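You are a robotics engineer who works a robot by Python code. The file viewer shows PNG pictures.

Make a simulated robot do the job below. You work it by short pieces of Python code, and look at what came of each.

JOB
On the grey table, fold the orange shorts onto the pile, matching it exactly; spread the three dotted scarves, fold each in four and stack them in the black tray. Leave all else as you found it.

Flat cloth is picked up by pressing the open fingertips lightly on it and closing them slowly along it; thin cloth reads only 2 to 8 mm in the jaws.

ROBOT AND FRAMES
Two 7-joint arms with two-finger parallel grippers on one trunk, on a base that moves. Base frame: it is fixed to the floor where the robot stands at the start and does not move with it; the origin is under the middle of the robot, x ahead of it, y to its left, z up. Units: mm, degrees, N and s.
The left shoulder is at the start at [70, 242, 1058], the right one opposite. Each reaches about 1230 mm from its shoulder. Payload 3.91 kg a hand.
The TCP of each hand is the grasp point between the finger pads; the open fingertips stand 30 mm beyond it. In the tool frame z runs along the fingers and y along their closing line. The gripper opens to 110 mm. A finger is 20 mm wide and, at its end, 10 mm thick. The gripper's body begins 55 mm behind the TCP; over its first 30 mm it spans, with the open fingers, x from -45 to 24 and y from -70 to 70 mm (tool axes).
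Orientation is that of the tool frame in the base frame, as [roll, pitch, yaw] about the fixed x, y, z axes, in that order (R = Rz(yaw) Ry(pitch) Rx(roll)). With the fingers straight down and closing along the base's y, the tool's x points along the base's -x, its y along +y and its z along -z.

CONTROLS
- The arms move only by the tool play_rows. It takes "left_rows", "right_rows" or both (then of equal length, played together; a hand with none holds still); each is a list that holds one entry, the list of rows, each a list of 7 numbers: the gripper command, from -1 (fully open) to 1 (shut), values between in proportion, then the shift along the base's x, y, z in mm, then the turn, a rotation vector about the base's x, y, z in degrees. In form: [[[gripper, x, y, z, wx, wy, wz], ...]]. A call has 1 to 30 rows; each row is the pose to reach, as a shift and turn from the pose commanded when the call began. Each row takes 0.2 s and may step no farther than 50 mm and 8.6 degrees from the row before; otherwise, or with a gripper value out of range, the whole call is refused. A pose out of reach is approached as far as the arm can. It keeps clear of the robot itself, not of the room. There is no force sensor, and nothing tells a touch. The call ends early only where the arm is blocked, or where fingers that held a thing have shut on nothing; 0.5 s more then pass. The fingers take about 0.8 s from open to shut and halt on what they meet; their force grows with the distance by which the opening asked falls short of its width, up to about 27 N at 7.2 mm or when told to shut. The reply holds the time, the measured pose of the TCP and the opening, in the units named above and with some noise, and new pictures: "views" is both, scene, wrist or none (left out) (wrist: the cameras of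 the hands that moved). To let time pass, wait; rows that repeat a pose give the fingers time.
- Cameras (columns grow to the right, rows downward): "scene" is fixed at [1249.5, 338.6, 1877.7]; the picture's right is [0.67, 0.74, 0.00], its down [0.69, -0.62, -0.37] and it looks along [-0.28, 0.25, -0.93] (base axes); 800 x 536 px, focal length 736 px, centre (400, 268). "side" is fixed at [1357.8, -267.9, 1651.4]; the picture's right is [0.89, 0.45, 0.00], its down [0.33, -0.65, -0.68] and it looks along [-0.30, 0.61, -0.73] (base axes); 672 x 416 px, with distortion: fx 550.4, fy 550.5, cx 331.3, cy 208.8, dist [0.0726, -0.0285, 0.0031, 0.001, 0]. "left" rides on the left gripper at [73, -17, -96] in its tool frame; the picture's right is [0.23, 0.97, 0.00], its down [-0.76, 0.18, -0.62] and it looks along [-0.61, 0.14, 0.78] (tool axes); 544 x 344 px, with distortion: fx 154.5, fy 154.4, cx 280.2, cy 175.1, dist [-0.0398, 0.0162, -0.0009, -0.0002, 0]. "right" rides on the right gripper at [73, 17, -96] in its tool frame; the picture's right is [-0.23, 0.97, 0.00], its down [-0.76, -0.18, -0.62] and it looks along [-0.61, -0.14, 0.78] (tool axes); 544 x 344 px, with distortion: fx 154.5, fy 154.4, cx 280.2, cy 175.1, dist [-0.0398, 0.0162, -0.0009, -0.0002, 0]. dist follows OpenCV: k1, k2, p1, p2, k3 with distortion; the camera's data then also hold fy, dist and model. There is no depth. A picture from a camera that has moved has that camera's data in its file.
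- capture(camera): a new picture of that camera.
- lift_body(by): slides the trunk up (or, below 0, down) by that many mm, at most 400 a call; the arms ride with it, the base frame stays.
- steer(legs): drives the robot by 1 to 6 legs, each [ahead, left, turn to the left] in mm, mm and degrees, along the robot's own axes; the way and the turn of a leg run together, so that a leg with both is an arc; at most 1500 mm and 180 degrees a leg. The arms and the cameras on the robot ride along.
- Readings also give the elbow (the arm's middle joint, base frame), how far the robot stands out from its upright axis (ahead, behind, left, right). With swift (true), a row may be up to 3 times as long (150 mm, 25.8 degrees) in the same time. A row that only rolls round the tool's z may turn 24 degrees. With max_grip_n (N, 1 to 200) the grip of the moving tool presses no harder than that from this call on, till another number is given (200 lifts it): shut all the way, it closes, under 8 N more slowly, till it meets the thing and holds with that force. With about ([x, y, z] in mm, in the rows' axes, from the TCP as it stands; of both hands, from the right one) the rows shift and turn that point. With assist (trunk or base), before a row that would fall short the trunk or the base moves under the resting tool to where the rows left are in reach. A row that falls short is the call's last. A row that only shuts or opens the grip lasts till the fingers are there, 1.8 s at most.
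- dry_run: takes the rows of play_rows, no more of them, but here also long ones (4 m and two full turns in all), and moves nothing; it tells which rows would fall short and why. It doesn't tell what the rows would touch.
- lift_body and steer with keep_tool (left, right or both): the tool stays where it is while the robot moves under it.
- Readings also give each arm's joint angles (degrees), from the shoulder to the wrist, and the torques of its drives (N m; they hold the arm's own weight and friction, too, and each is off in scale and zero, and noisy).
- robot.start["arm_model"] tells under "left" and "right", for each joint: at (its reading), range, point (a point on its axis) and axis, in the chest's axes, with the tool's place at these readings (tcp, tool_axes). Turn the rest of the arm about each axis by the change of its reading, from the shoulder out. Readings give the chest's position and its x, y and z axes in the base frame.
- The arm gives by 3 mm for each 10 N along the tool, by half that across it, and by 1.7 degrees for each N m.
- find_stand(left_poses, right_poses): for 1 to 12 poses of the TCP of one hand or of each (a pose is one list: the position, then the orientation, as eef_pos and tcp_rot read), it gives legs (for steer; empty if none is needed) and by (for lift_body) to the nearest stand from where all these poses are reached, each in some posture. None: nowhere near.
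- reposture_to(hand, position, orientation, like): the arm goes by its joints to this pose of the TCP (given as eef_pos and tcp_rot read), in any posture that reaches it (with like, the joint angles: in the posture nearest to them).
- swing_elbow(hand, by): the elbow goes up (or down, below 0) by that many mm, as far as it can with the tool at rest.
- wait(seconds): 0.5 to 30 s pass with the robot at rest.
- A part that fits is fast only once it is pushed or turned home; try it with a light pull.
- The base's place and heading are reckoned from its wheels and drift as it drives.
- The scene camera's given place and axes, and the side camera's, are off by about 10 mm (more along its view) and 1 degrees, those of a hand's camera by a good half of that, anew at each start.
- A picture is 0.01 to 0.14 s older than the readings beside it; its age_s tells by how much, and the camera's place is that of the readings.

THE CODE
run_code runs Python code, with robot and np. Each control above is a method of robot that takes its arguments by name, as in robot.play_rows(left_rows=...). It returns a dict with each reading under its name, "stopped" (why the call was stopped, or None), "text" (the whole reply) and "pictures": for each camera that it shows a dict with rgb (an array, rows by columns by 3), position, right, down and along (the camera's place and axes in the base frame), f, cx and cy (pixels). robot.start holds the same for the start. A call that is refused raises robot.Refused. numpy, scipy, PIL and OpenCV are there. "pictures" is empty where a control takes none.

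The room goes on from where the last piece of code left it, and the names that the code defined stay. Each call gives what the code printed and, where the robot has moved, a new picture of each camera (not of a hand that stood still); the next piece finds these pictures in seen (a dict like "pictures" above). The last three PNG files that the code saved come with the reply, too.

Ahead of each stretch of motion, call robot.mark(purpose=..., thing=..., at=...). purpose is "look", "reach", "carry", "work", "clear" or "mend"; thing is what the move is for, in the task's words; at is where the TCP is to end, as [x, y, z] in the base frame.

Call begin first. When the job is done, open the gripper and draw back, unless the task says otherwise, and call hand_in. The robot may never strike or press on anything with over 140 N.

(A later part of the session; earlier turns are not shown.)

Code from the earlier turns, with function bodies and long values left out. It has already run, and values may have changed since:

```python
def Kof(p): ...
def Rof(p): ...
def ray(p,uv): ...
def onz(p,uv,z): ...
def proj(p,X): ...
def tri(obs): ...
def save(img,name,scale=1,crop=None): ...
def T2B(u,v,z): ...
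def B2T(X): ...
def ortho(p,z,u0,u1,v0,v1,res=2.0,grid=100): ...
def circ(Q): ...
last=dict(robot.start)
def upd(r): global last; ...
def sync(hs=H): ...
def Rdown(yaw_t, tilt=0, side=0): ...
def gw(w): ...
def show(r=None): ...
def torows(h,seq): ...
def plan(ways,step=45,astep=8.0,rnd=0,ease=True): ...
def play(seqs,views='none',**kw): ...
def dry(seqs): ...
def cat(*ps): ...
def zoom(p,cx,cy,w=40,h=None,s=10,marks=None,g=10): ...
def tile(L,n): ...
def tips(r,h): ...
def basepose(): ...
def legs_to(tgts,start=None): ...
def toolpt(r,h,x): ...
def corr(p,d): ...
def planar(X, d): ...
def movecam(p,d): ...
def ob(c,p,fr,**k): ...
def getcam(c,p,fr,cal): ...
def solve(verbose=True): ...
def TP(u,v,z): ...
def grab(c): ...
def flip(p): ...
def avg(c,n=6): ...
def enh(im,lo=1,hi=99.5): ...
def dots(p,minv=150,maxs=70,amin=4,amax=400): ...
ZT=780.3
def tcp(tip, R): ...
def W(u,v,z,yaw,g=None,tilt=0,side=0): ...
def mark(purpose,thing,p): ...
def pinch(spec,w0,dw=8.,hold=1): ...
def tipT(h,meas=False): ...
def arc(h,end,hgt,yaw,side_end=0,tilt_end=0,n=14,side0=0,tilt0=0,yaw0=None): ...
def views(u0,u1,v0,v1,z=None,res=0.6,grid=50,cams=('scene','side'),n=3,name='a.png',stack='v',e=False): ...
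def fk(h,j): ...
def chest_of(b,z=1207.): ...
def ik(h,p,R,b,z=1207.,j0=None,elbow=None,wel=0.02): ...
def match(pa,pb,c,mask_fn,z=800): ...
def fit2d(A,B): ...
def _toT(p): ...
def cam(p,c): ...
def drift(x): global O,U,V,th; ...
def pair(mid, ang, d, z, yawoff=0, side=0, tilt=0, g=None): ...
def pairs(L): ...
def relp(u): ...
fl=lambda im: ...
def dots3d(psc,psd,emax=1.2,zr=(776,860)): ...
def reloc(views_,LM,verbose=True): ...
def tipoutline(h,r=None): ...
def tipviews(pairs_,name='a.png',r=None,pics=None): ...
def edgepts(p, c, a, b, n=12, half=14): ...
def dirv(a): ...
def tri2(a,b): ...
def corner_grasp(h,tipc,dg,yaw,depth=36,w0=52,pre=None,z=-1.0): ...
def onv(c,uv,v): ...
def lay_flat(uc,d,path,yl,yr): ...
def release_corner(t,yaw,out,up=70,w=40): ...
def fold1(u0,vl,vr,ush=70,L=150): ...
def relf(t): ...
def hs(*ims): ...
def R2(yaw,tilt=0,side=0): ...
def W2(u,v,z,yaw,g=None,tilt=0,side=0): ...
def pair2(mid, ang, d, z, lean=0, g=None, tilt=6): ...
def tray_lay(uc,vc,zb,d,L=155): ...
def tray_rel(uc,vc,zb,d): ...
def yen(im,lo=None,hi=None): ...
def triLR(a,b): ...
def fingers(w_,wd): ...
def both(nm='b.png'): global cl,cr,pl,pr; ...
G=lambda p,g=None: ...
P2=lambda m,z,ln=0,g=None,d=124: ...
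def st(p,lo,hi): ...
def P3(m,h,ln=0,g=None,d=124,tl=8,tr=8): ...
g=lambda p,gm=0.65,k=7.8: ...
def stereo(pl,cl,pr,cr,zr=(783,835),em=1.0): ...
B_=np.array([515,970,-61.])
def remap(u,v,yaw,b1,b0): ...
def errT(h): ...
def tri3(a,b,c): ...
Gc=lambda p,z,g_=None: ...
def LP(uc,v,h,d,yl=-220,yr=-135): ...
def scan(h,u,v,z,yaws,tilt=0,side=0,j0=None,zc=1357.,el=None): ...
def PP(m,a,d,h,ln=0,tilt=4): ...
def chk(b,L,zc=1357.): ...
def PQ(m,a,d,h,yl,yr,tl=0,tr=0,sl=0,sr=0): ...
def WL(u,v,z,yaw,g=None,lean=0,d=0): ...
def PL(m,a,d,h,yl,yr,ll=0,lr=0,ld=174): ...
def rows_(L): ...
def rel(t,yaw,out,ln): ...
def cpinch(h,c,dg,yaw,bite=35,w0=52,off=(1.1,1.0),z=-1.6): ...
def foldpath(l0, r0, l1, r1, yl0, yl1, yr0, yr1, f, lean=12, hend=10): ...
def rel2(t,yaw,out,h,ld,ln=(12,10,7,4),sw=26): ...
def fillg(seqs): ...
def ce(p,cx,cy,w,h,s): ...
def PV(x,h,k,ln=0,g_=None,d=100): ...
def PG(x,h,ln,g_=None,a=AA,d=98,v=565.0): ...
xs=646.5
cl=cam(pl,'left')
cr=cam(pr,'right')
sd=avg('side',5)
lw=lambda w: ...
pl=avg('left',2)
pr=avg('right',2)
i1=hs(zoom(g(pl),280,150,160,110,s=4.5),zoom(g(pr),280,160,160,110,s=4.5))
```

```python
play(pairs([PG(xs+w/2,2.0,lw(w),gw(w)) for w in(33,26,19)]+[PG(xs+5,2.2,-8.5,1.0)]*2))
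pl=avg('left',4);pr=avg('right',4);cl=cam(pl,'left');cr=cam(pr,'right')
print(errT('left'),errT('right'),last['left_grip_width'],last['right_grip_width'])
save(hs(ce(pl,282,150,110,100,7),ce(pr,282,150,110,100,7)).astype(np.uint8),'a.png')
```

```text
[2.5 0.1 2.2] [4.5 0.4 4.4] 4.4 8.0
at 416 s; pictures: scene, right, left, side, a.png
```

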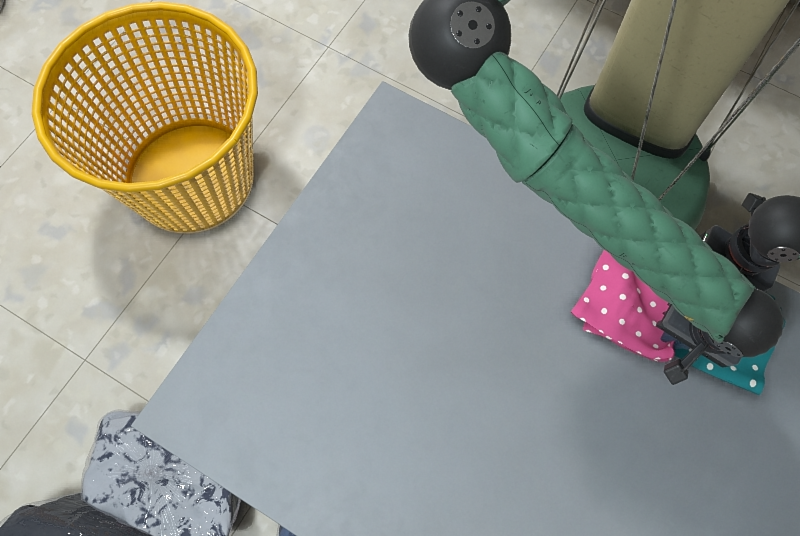

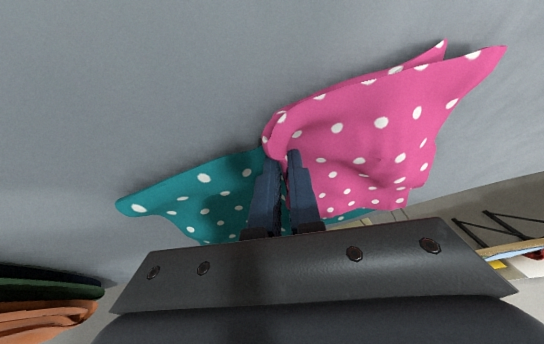

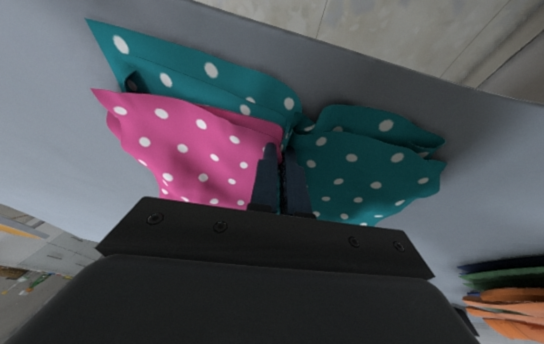

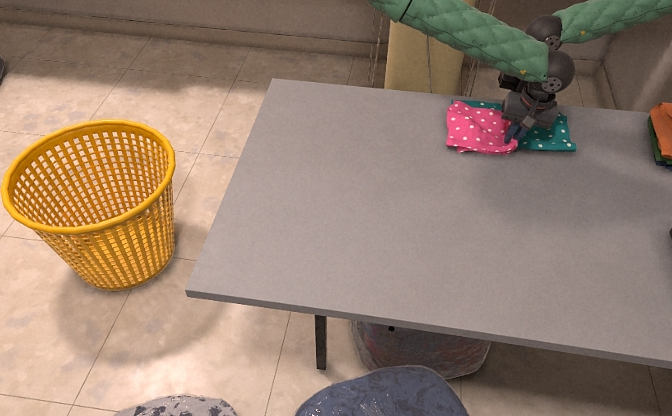

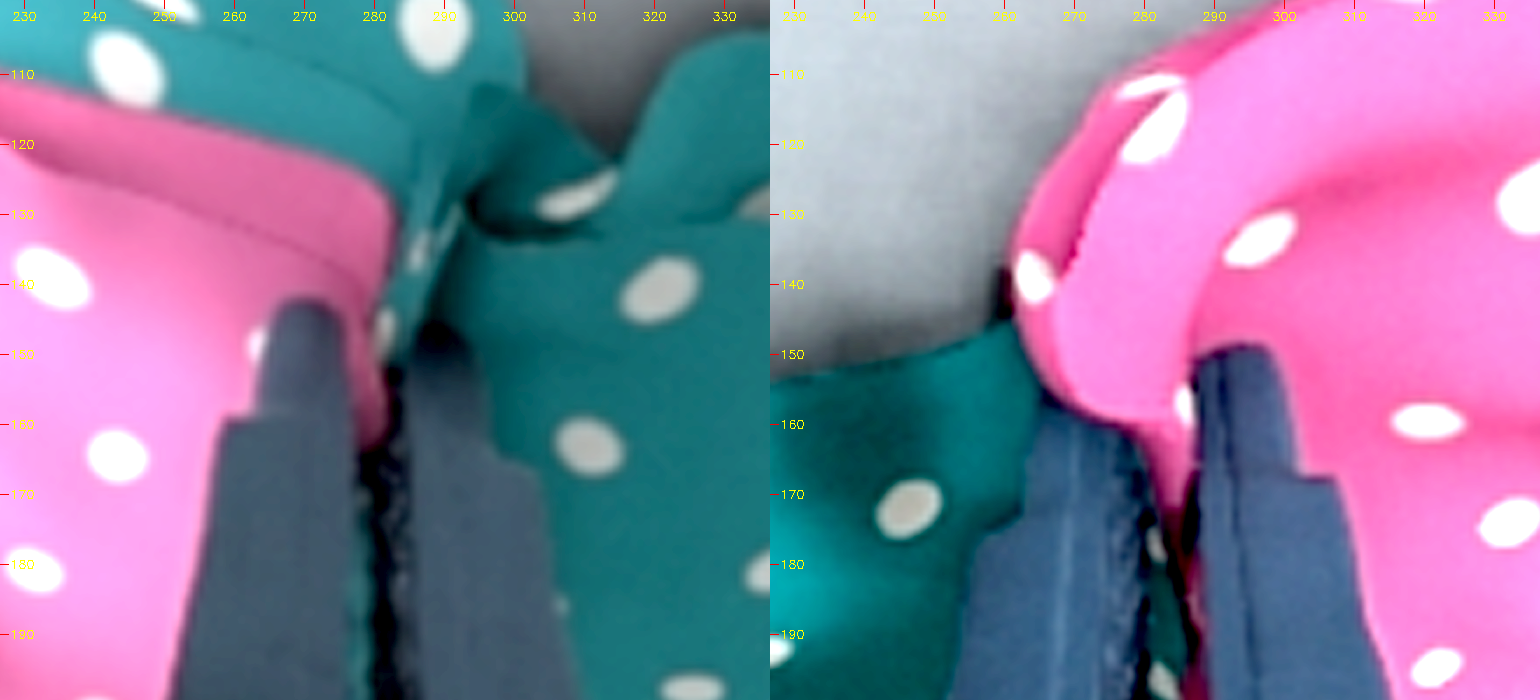

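```python
q=plan(pairs([PG(xs+4,16,-6),PG(xs,55,0)]),step=14)
mark('carry','pink and teal dotted scarves',T2B(1070,110,ZT+60))
play(q)
pl=avg('left',4);pr=avg('right',4);cl=cam(pl,'left');cr=cam(pr,'right')
print(errT('left'),errT('right'),last['left_grip_width'],last['right_grip_width'])
save(hs(ce(pl,282,130,150,130,5),ce(pr,282,140,150,130,5)).astype(np.uint8),'a.png')
sd=avg('side',5);save(zoom(g(sd,0.8,3.4),515,120,150,90,s=8,g=10),'b.png')
```

```text
[1.7 0.9 0.6] [1.6 0.1 0.3] 4.4 4.2
at 417 s; pictures: scene, right, left, side, a.png, b.png
```

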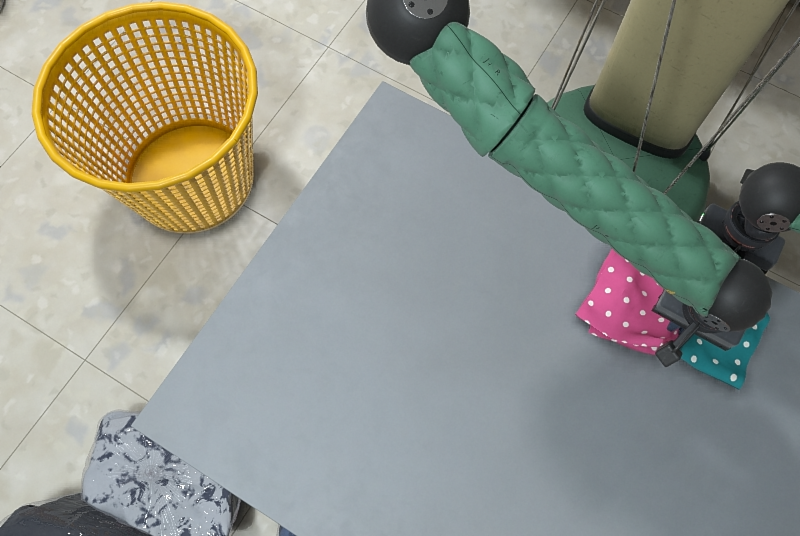

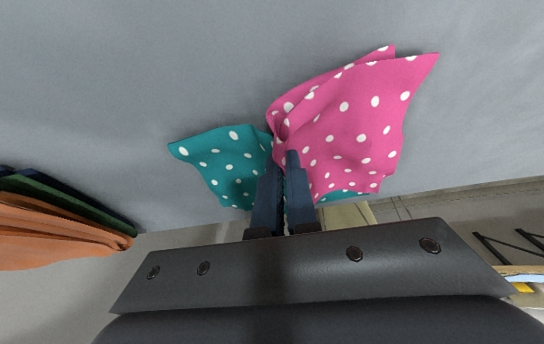

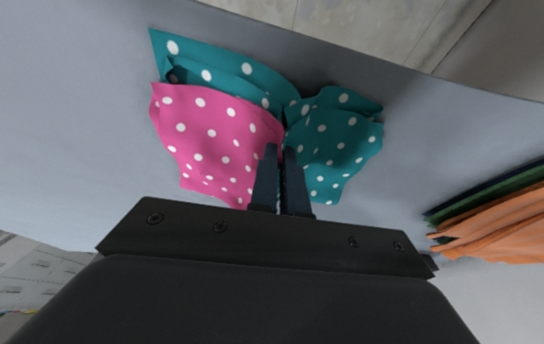

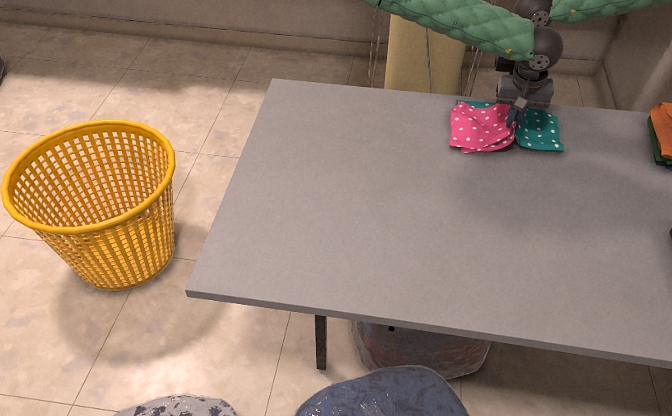

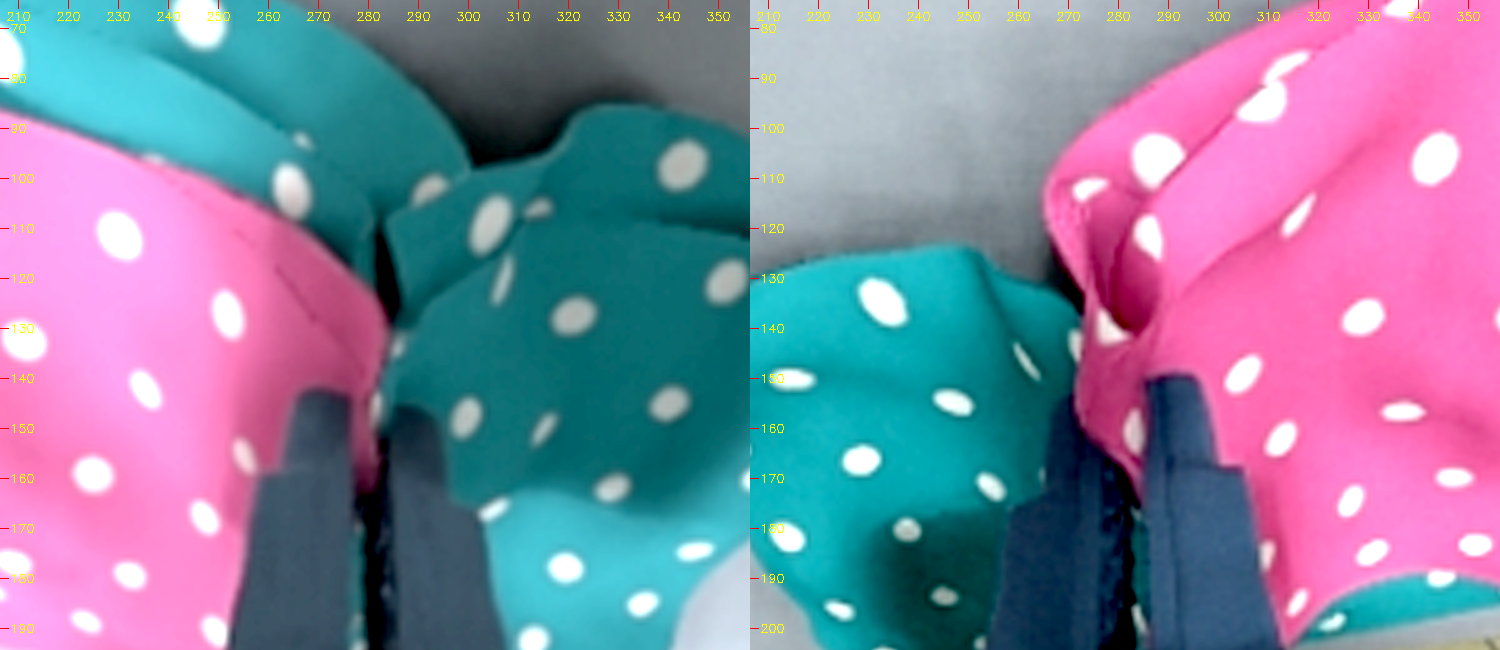

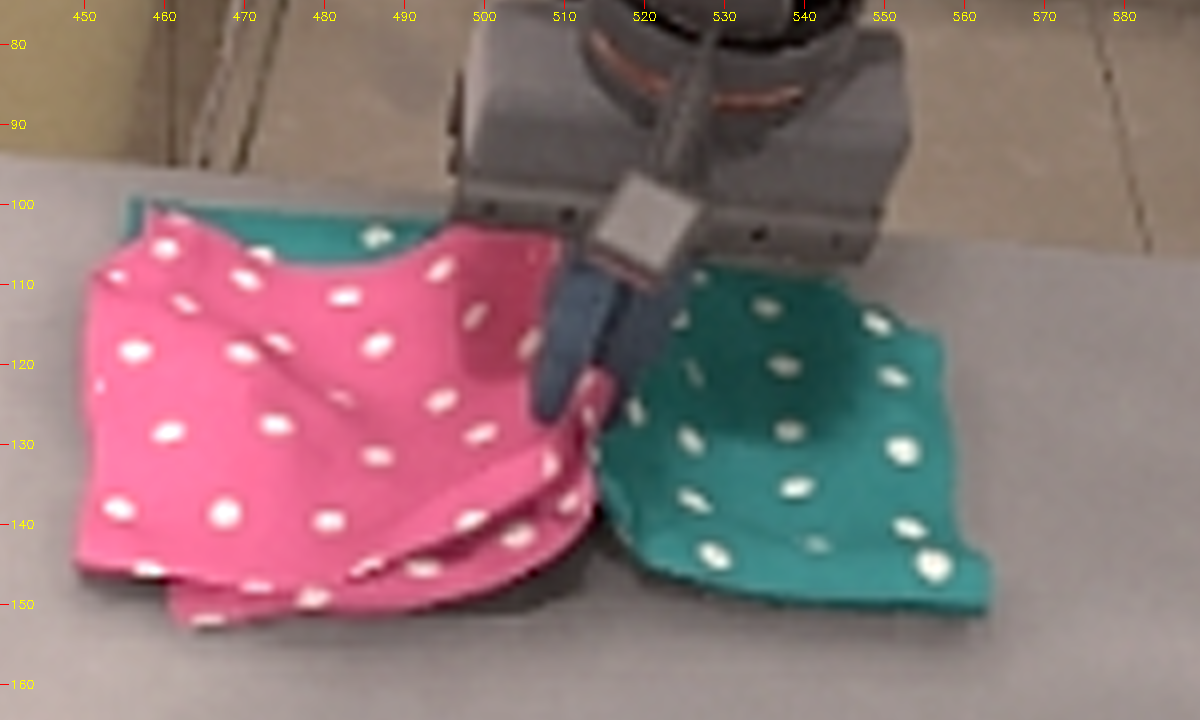

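```python
q=plan(pairs([PG(xs-4,130,0),PG(xs-6,205,0,v=545)]),step=26,rnd=0.6)
mark('carry','pink and teal dotted scarves',T2B(1070,110,ZT+60))
play(q);show()
sd=avg('side',6);sc=avg('scene',4)
save(hs(zoom(g(sc,0.8,3.4),690,320,180,180,s=4.5,g=20),zoom(g(sd,0.8,3.4),520,105,120,120,s=6.75,g=10)),'a.png')
pl=avg('left',4);pr=avg('right',4);cl=cam(pl,'left');cr=cam(pr,'right')
save(hs(zoom(g(pl),280,120,160,150,s=5),zoom(g(pr),280,130,160,150,s=5)),'b.png')
```

```text
stopped: None clock 419.7 base [ 441.3 1140.7] -90.0 out [760.0, 270.0, 760.0, 360.0] chest z 1357.6
  left T [ 640.1  597.9 1015.6] rot [-179.9, 6.6, 106.0] w 4.4 elbowT [1118.2  762.4 1246. ] j [69.8, 56.7, -88.2, 135.2, 64.4, -86.0, 78.9] err [1.  0.5 0.5]
  right T [ 639.3  491.6 1015.7] rot [179.9, 7.3, -74.2] w 4.2 elbowT [ 147.8  534.2 1310. ] j [85.6, 9.6, -100.8, 96.5, 91.1, -79.2, -92.9] err [ 1.4 -0.3  0.6]
at 420 s; pictures: scene, right, left, side, a.png, b.png
```

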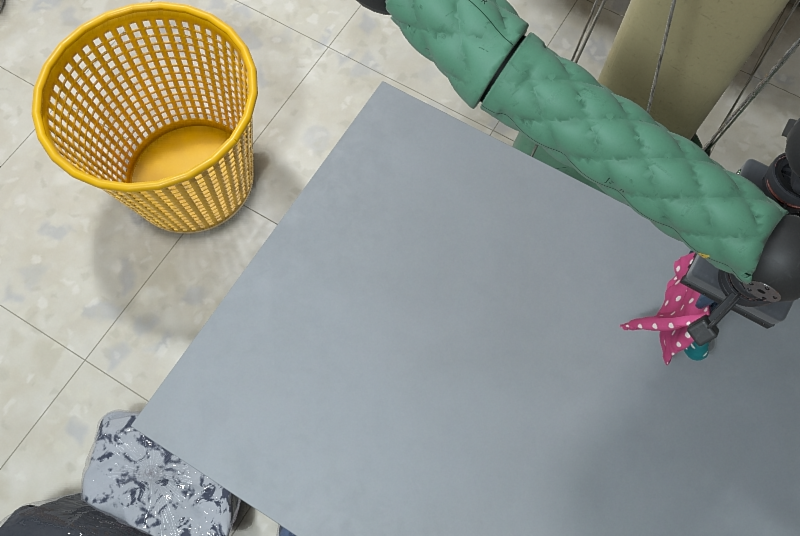

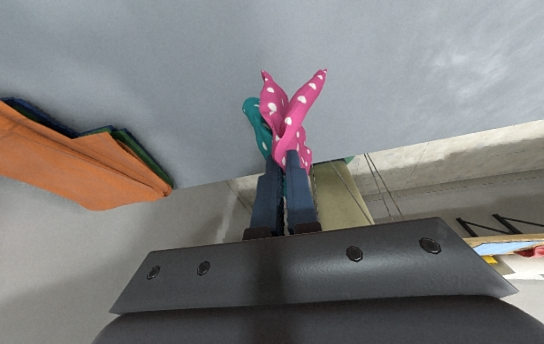

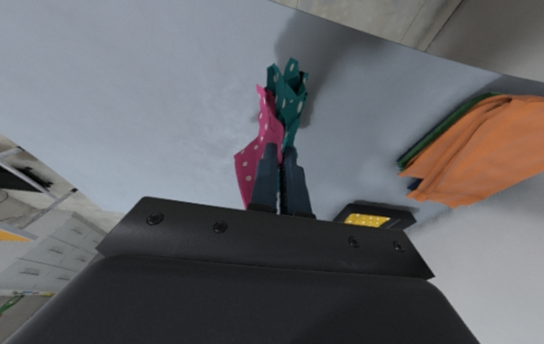

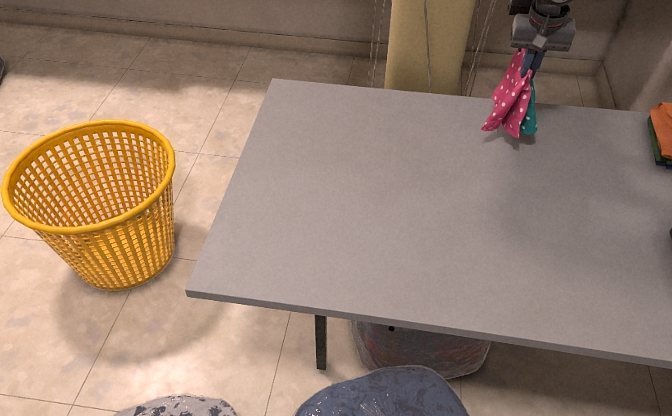

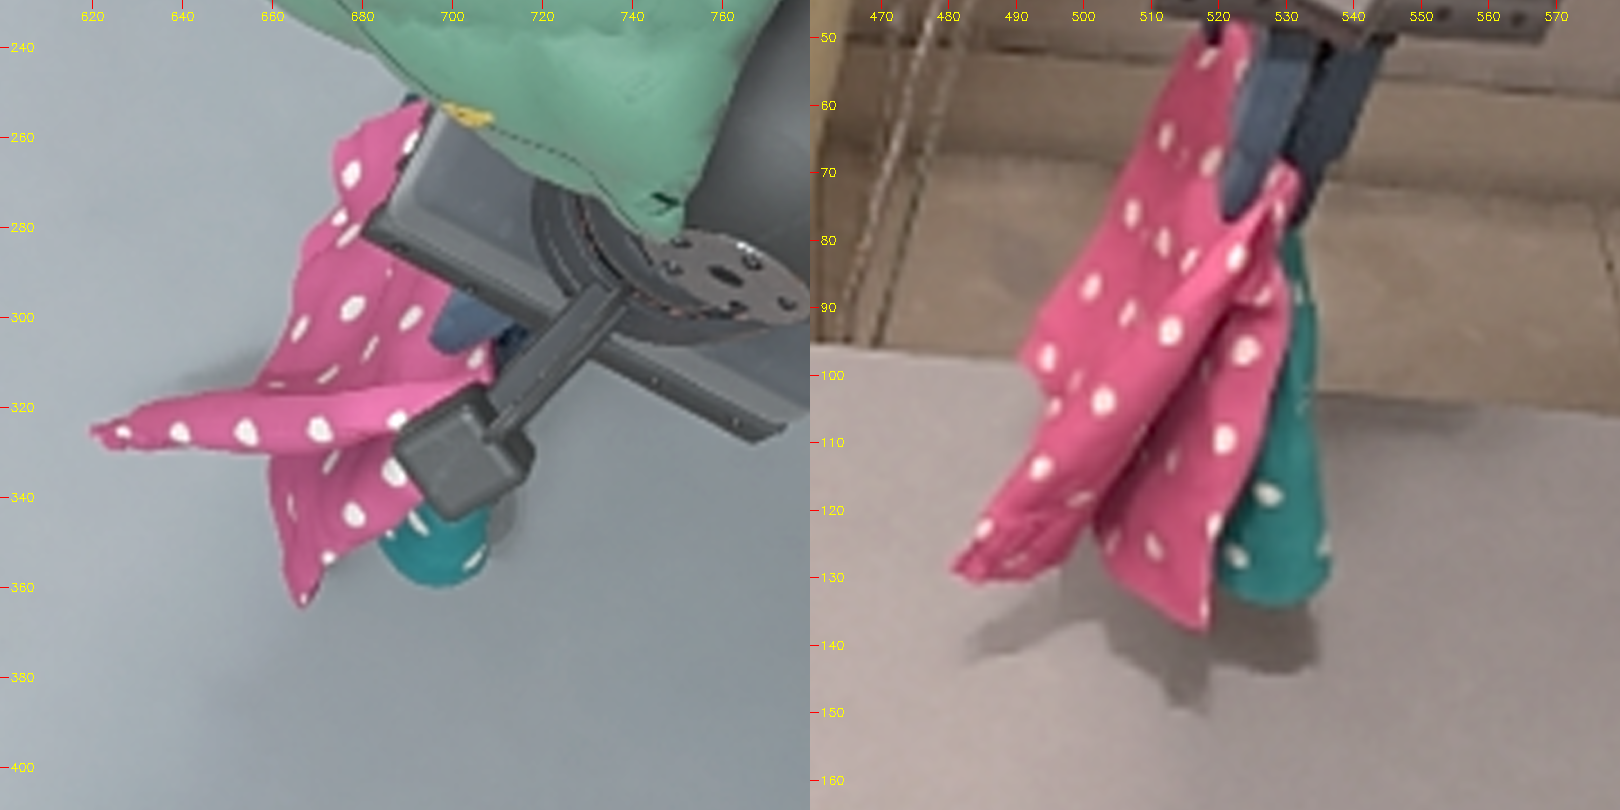

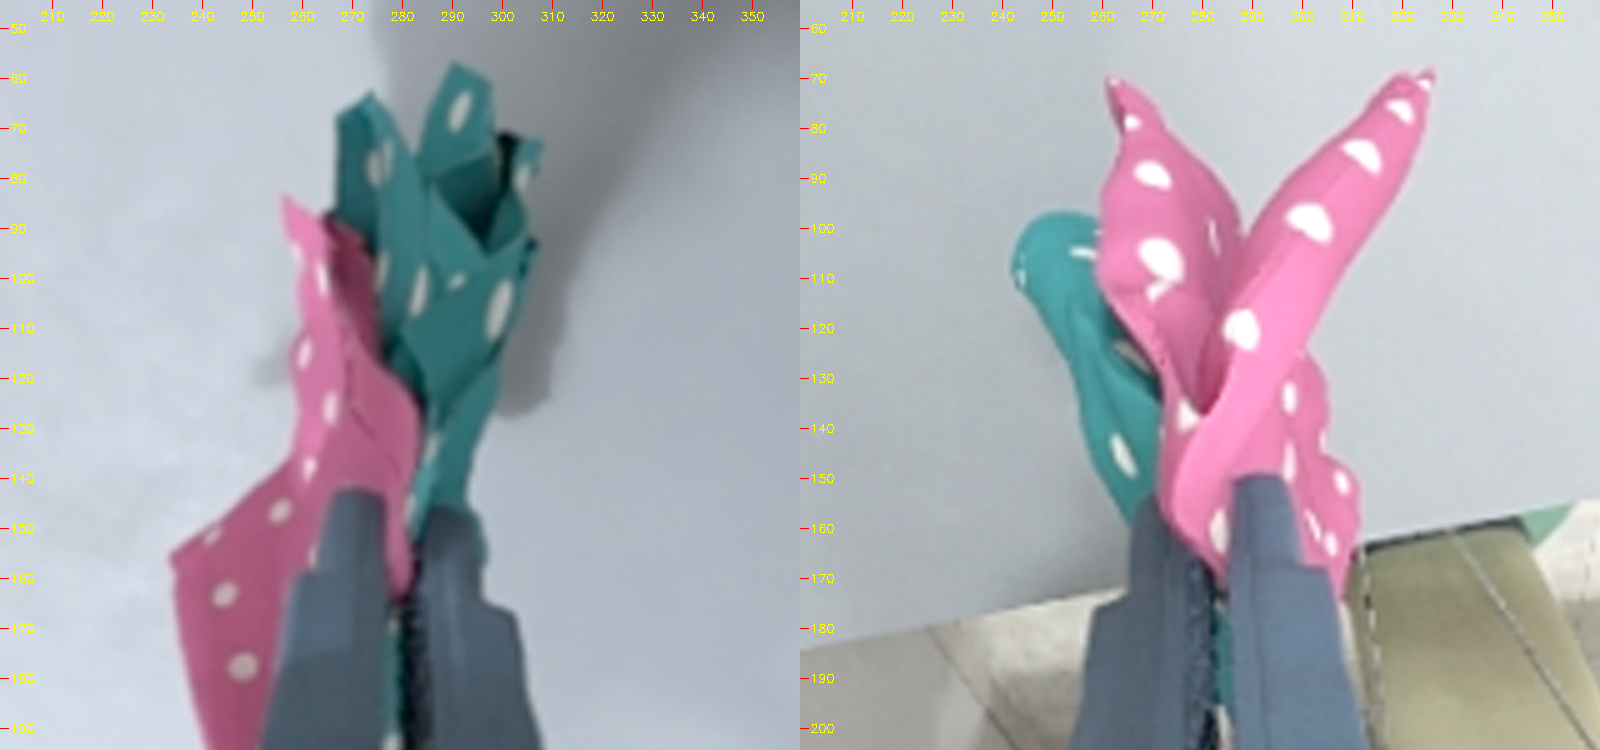

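```python
print(tipT('left',True),tipT('right',True))
print('pink outer',tri3((620,325),(480.5,129),(326,68.5)))
print('pink inner',tri3((667,364),(518,137.5),(261,69.5)))
print('teal dot',tri3((704.5,353.5),(536,125),(243.5,108)))
for px in[(308,73),(290,57),(274,63),(256,83),(307,93)]: print(px,[B2T(onz(cl,np.array(px,float),ZT+z)).round() for z in(62,75)])
Bv=np.array(B_,float)
def TL(v,h,ln=0,g_=None,u=1068,d=98,tl=7,tr=7): return P3((u,v),h,ln,g_,d,tl,tr)
LL=[TL(345,215),TL(335,160),TL(250,145),TL(190,108),TL(145,62),TL(120,26),TL(90,30)]
js={'left':np.array([75,50,-100,100,75,-75,-30.]),'right':np.array([75,10,-95,70,78,-80,-30.])}
for l,r in LL:
    o=[]
    for h,w_ in(('left',l),('right',r)):
        js[h],e,el=ik(h,w_[0],w_[1],Bv,1357.,j0=js[h]);o.append(f"{h[0]} {B2T(w_[0]).round()} {js[h].round()} e{e:.0f} el{el.round()}")
    print(' | '.join(o))
print(remap(1068,345,0,Bv,basepose()),remap(1068,260,0,Bv,basepose()))
```

```text
[640.  594.4 985.8] [639.2 495.4 985.9]
pink outer (array([571.9, 467.2, 852.6]), array([0.8, 1.7, 2.3]))
pink inner (array([654.6, 448.9, 851.7]), array([0.8, 0.8, 1.6]))
teal dot (array([693.4, 486.7, 861.9]), array([0.5, 1.5, 1.5]))
(308, 73) [array([671., 639., 842.]), array([669., 641., 855.])]
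(290, 57) [array([641., 652., 842.]), array([640., 653., 855.])]
(274, 63) [array([621., 640., 842.]), array([621., 642., 855.])]
(256, 83) [array([599., 609., 842.]), array([600., 613., 855.])]
(307, 93) [array([679., 613., 842.]), array([676., 616., 855.])]
l [1121.  345. 1025.] [ 80.  43. -91.  89.  90. -80. -73.] e0 el[1259.  827. 1287.] | r [1015.  345. 1025.] [ 77.  15. -88.  87.  76. -81.  11.] e0 el[ 496.  287. 1239.]
l [1121.  335.  970.] [ 78.  41. -93.  85.  88. -77. -75.] e0 el[1249.  813. 1262.] | r [1015.  335.  970.] [ 74.  15. -90.  84.  74. -78.   9.] e0 el[ 496.  294. 1213.]
l [1121.  250.  955.] [ 77.  31. -92.  71.  89. -77. -80.] e0 el[1204.  736. 1249.] | r [1015.  250.  955.] [ 74.  14. -89.  74.  76. -76.  -1.] e0 el[ 498.  295. 1212.]
l [1121.  190.  918.] [ 75.  23. -92.  56.  90. -76. -86.] e0 el[1152.  676. 1228.] | r [1015.  190.  918.] [ 73.  12. -88.  63.  77. -74.  -9.] e0 el[ 514.  304. 1198.]
l [1121.  145.  872.] [ 73.  13. -91.  39.  91. -75. -95.] e0 el[1086.  622. 1202.] | r [1015.  145.  872.] [ 71.   9. -88.  52.  78. -71. -18.] e0 el[ 539.  321. 1180.]
l [1121.  120.  836.] [  71.    3.  -90.   18.   92.  -74. -105.] e0 el[1001.  573. 1183.] | r [1015.  120.  836.] [ 69.   6. -88.  43.  78. -68. -24.] e0 el[ 565.  339. 1165.]
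l [1121.   90.  840.] [  72.   -2.  -89.    8.   92.  -73. -110.] e18 el[ 955.  549. 1189.] | r [1015.   90.  840.] [ 70.   3. -87.  34.  80. -68. -30.] e0 el[ 588.  349. 1170.]
(np.float64(621.3765383020057), np.float64(325.87665254293825), np.float64(-29.039897525559596)) (np.float64(580.1159625610793), np.float64(251.56269093727974), np.float64(-29.039897525559596))
at 420 s; pictures: none, as the robot has not moved
```

```python
u_,v_,a_=remap(1068,333,0,Bv,basepose())
L=[pair2((637,480),55,98,ZT+212,-4,None,7),pair2((628,395),10,98,ZT+215,-13,None,7),pair2((u_,v_),a_,98,ZT+215,-22,None,7)]
q=plan(pairs(L),step=35,astep=7,rnd=0.8);print(len(q['left']))
if dry(q):
    mark('carry','pink and teal dotted scarves',T2B(1070,120,ZT+55))
    play(q);show()
    lg=legs_to([B_]);print(lg)
    # where the left elbow will be after the drive
    e=B2T(last['left_elbow']);print('elbow at B',remap(e[0],e[1],0,basepose(),Bv))
    sd=avg('side',4);sc=avg('scene',4)
    save(hs(zoom(g(sc,0.8,3.4),620,420,180,180,s=4.5,g=20),zoom(g(sd,0.8,3.4),505,165,120,120,s=6.75,g=10)),'a.png')
```

```text
19
dry: every row is in reach
stopped: None clock 425.1 base [ 441.3 1140.7] -90.0 out [1000.0, 270.0, 600.0, 440.0] chest z 1356.9
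  left T [ 658.2  280.8 1023.4] rot [-157.9, 6.5, -10.2] w 4.2 elbowT [ 955.9  606.8 1280. ] j [80.5, 33.6, -90.6, 76.6, 95.5, -101.5, -73.9] err [1.8 1.2 0.5]
  right T [ 565.5  330.8 1023.3] rot [157.9, 6.6, 164.7] w 4.2 elbowT [  83.7  546.7 1292. ] j [83.3, 16.5, -96.2, 79.4, 106.9, -73.0, -1.1] err [ 1.5 -0.   0.4]
[[185.7, 29.0, 29.04]]
elbow at B (np.float64(1224.0597110212348), np.float64(752.9744572487306), np.float64(29.039897525559596))
at 426 s; pictures: scene, right, left, side, a.png
```

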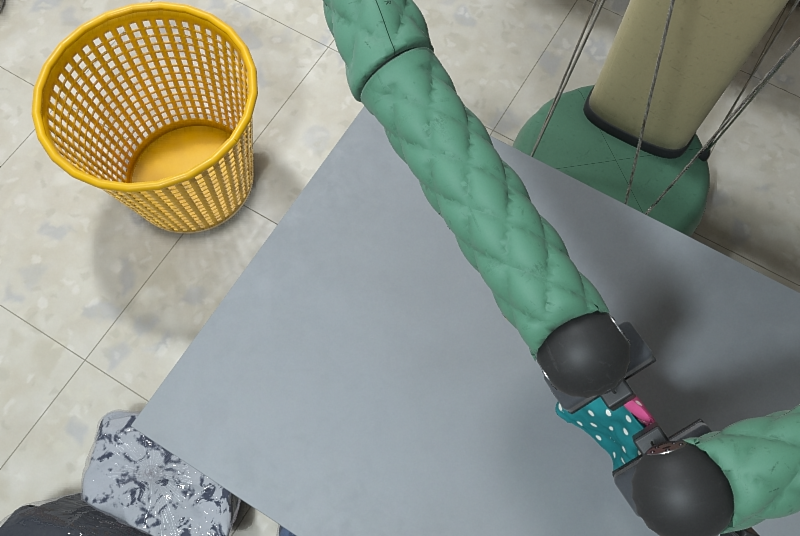

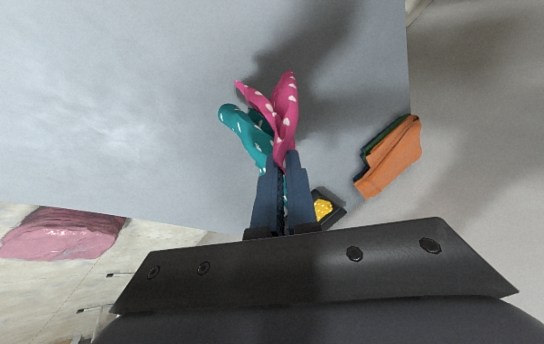

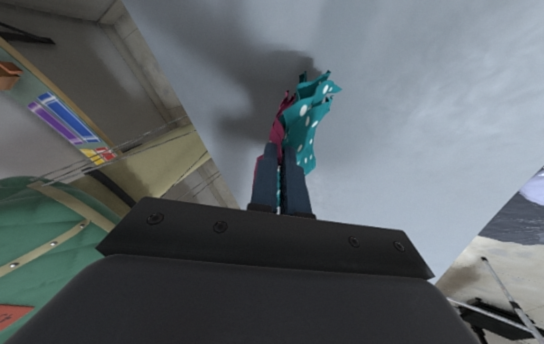

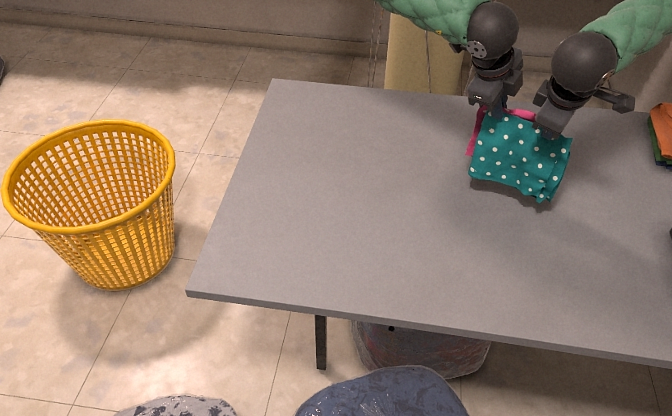

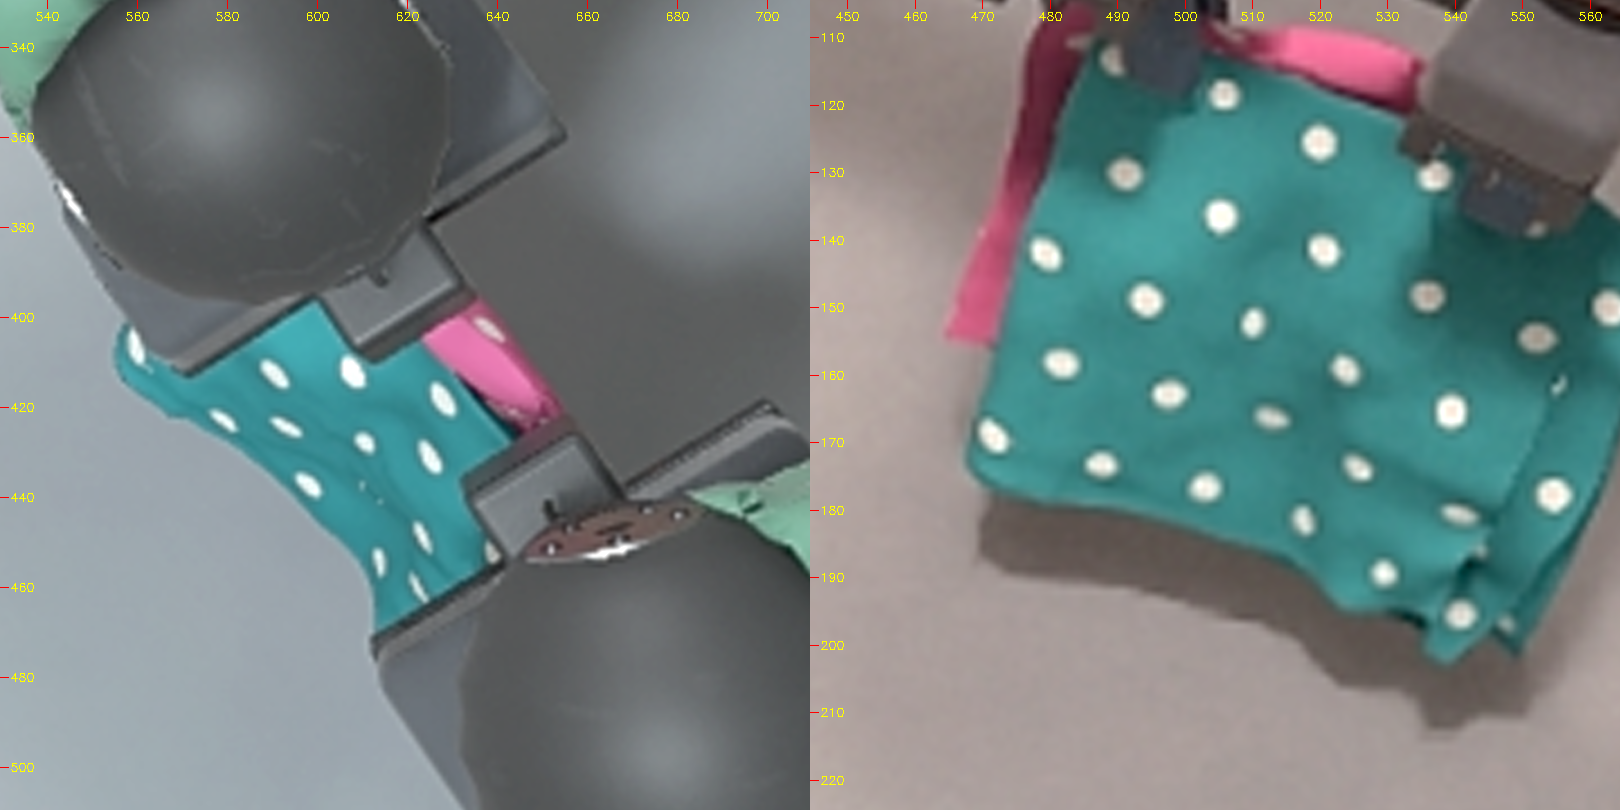

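```python
mark('carry','pink and teal dotted scarves',T2B(1070,120,ZT+55))
r=upd(robot.steer(legs=legs_to([B_])));sync();show()
pl=avg('left',4);pr=avg('right',4);cl=cam(pl,'left');cr=cam(pr,'right')
save(np.vstack([g(pl),g(pr)]),'b.png',2)
save(hs(ortho(dict(cl,rgb=g(pl)),ZT+35,900,1300,-20,480,0.6,50),ortho(dict(cr,rgb=g(pr)),ZT+35,900,1300,-20,480,0.6,50)),'c.png')
```

```text
stopped: None clock 429.1 base [519.  971.7] -62.1 out [1000.0, 270.0, 600.0, 440.0] chest z 1357.0
  left T [1105.3  312.4 1023.7] rot [-157.9, 6.5, 17.5] w 4.2 elbowT [1217.5  738.5 1280. ] j [80.5, 33.6, -90.6, 76.7, 95.5, -101.5, -73.9] err [0. 0. 0.]
  right T [ 999.8  313.2 1023.8] rot [157.9, 6.6, -167.6] w 4.2 elbowT [ 473.2  279.4 1292. ] j [83.3, 16.6, -96.2, 79.6, 106.8, -73.0, -1.0] err [0. 0. 0.]
at 430 s; pictures: scene, right, left, side, b.png, c.png
```

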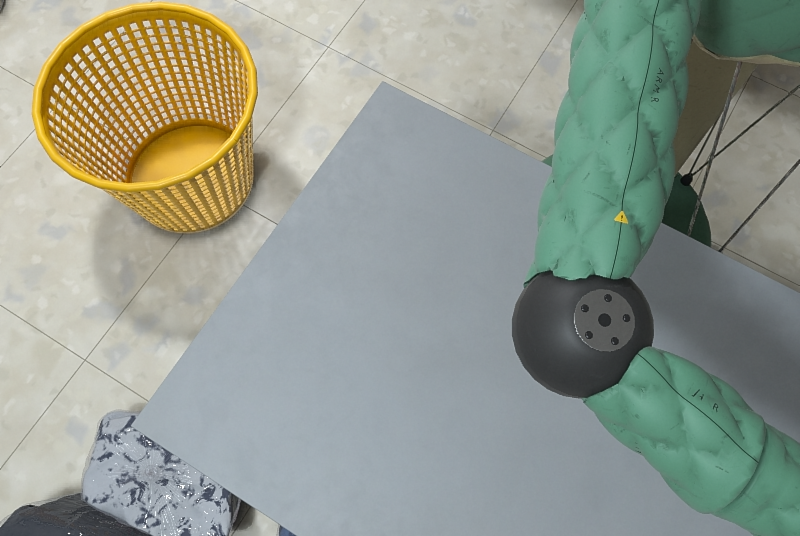

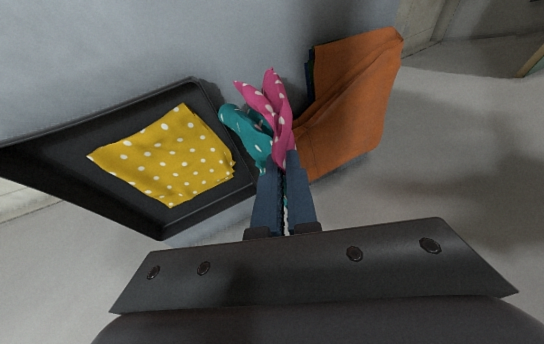

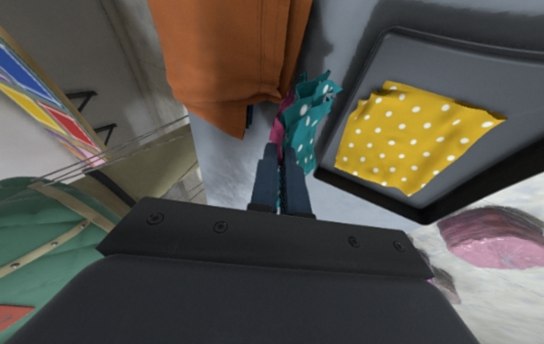

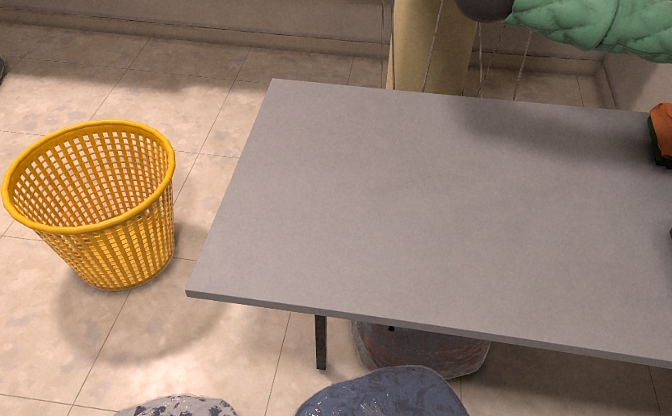

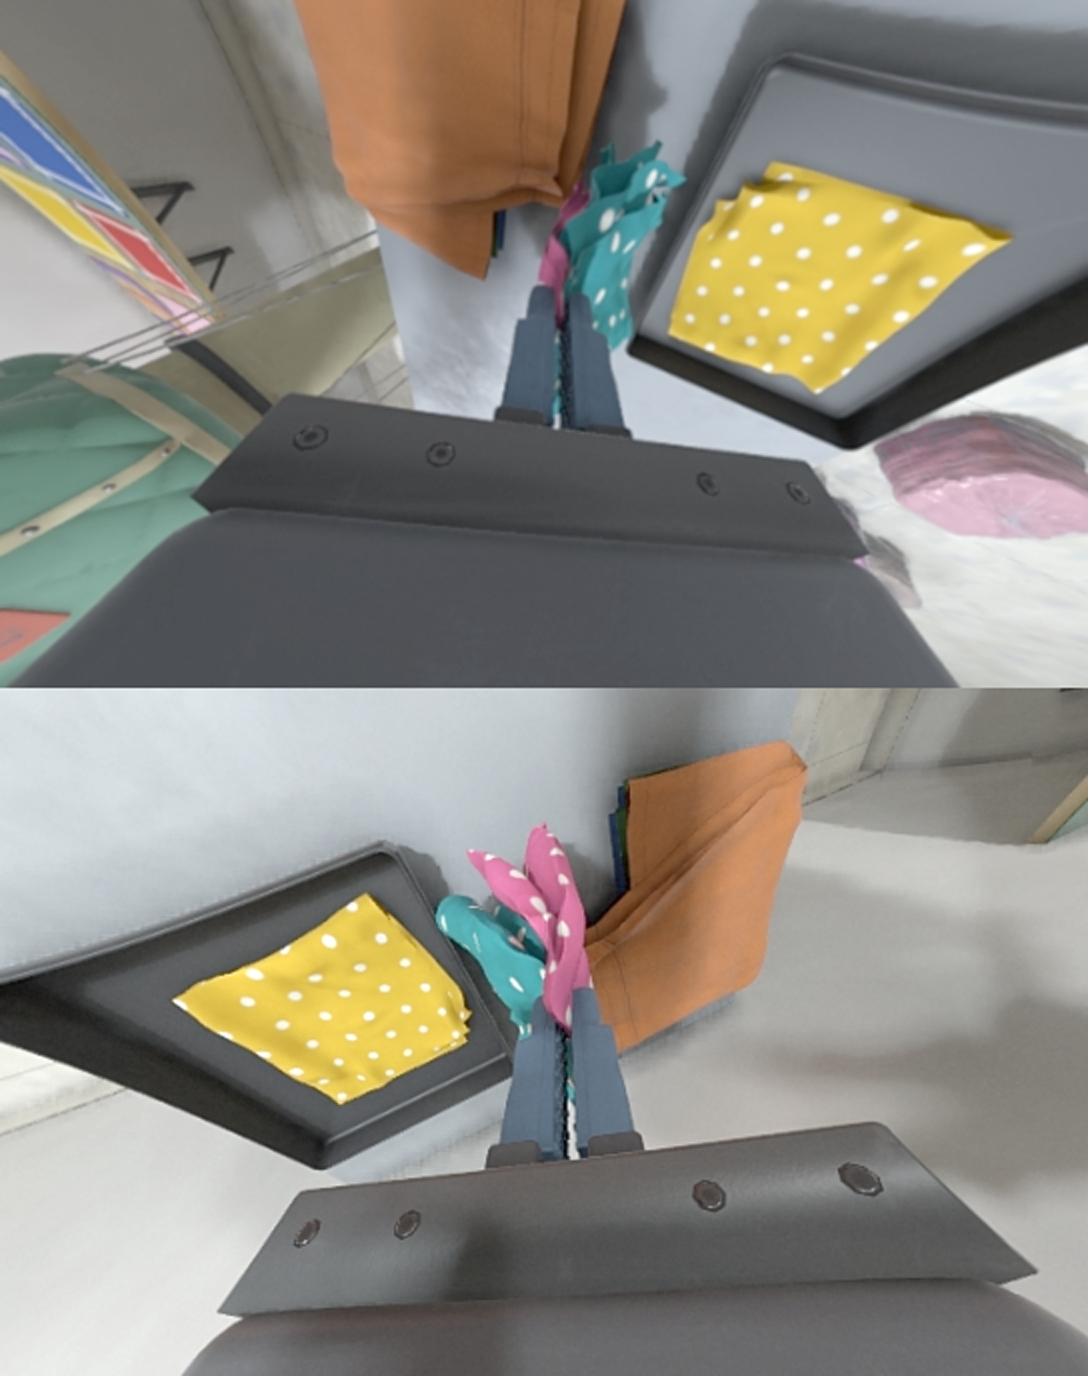

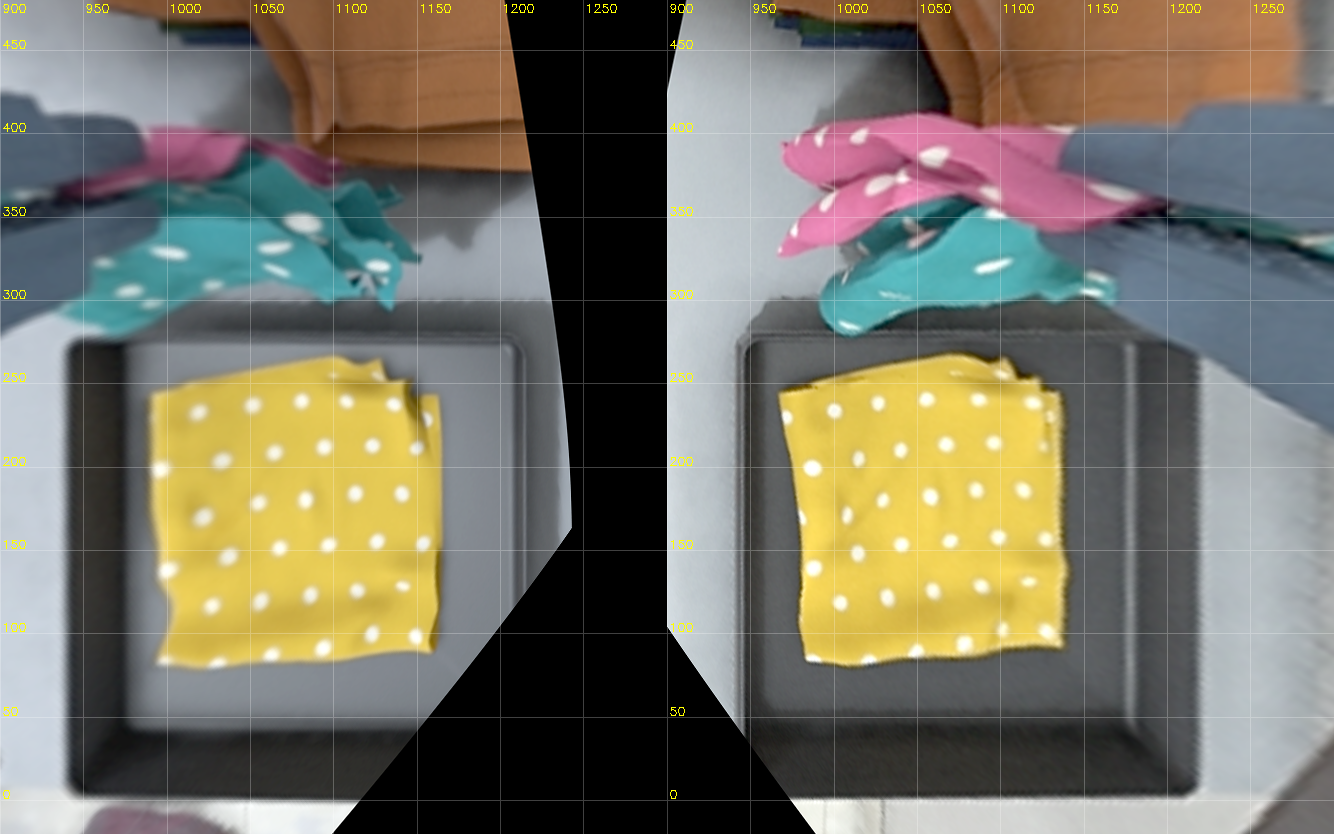

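```python
save(hs(zoom(g(pl),400,140,260,220,s=3.2,g=20),zoom(g(pr),190,130,260,220,s=3.2,g=20)),'a.png')
for n,a_,b_ in[('Y near/-u',(334.5,166.5),(183,103)),('Y far/-u',(409,196.5),(86.5,156.5)),('Y far/+u',(506,118.5),(171,208)),('Y near/+u',(386,81),(234,176)),('rim near/-u',(313.5,175),(194,76.5)),('rim far/+u',None,(161,240))]:
    if a_: print(n,triLR(a_,b_))
for px in[(219,111),(234,82),(273,68)]: print('R',px,[B2T(onz(cr,np.array(px,float),ZT+z)).round() for z in(75,90)])
for px in[(343,89),(330,70),(305,72),(306,173)]: print('L',px,[B2T(onz(cl,np.array(px,float),ZT+z)).round() for z in(75,90)])
print(tipT('left',True),tipT('right',True))
```

```text
Y near/-u (array([973.1, 237.9, 787.6]), np.float64(0.6))
Y far/-u (array([987.6,  73. , 802.7]), np.float64(1.0))
Y far/+u (array([1157.9,   74.6,  791.6]), np.float64(1.7))
Y near/+u (array([1159. ,  238.6,  784.5]), np.float64(1.9))
rim near/-u (array([943.6, 275.9, 812.8]), np.float64(1.7))
R (219, 111) [array([987., 288., 855.]), array([983., 289., 870.])]
R (234, 82) [array([961., 324., 855.]), array([958., 323., 870.])]
R (273, 68) [array([963., 382., 855.]), array([960., 377., 870.])]
L (343, 89) [array([1142.,  294.,  855.]), array([1145.,  294.,  870.])]
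L (330, 70) [array([1158.,  320.,  855.]), array([1160.,  318.,  870.])]
L (305, 72) [array([1147.,  352.,  855.]), array([1150.,  349.,  870.])]
L (306, 173) [array([976., 293., 855.]), array([988., 293., 870.])]
[1101.9  323.6  996.1] [1003.8  324.2  996.2]
at 430 s; pictures: a.png
```

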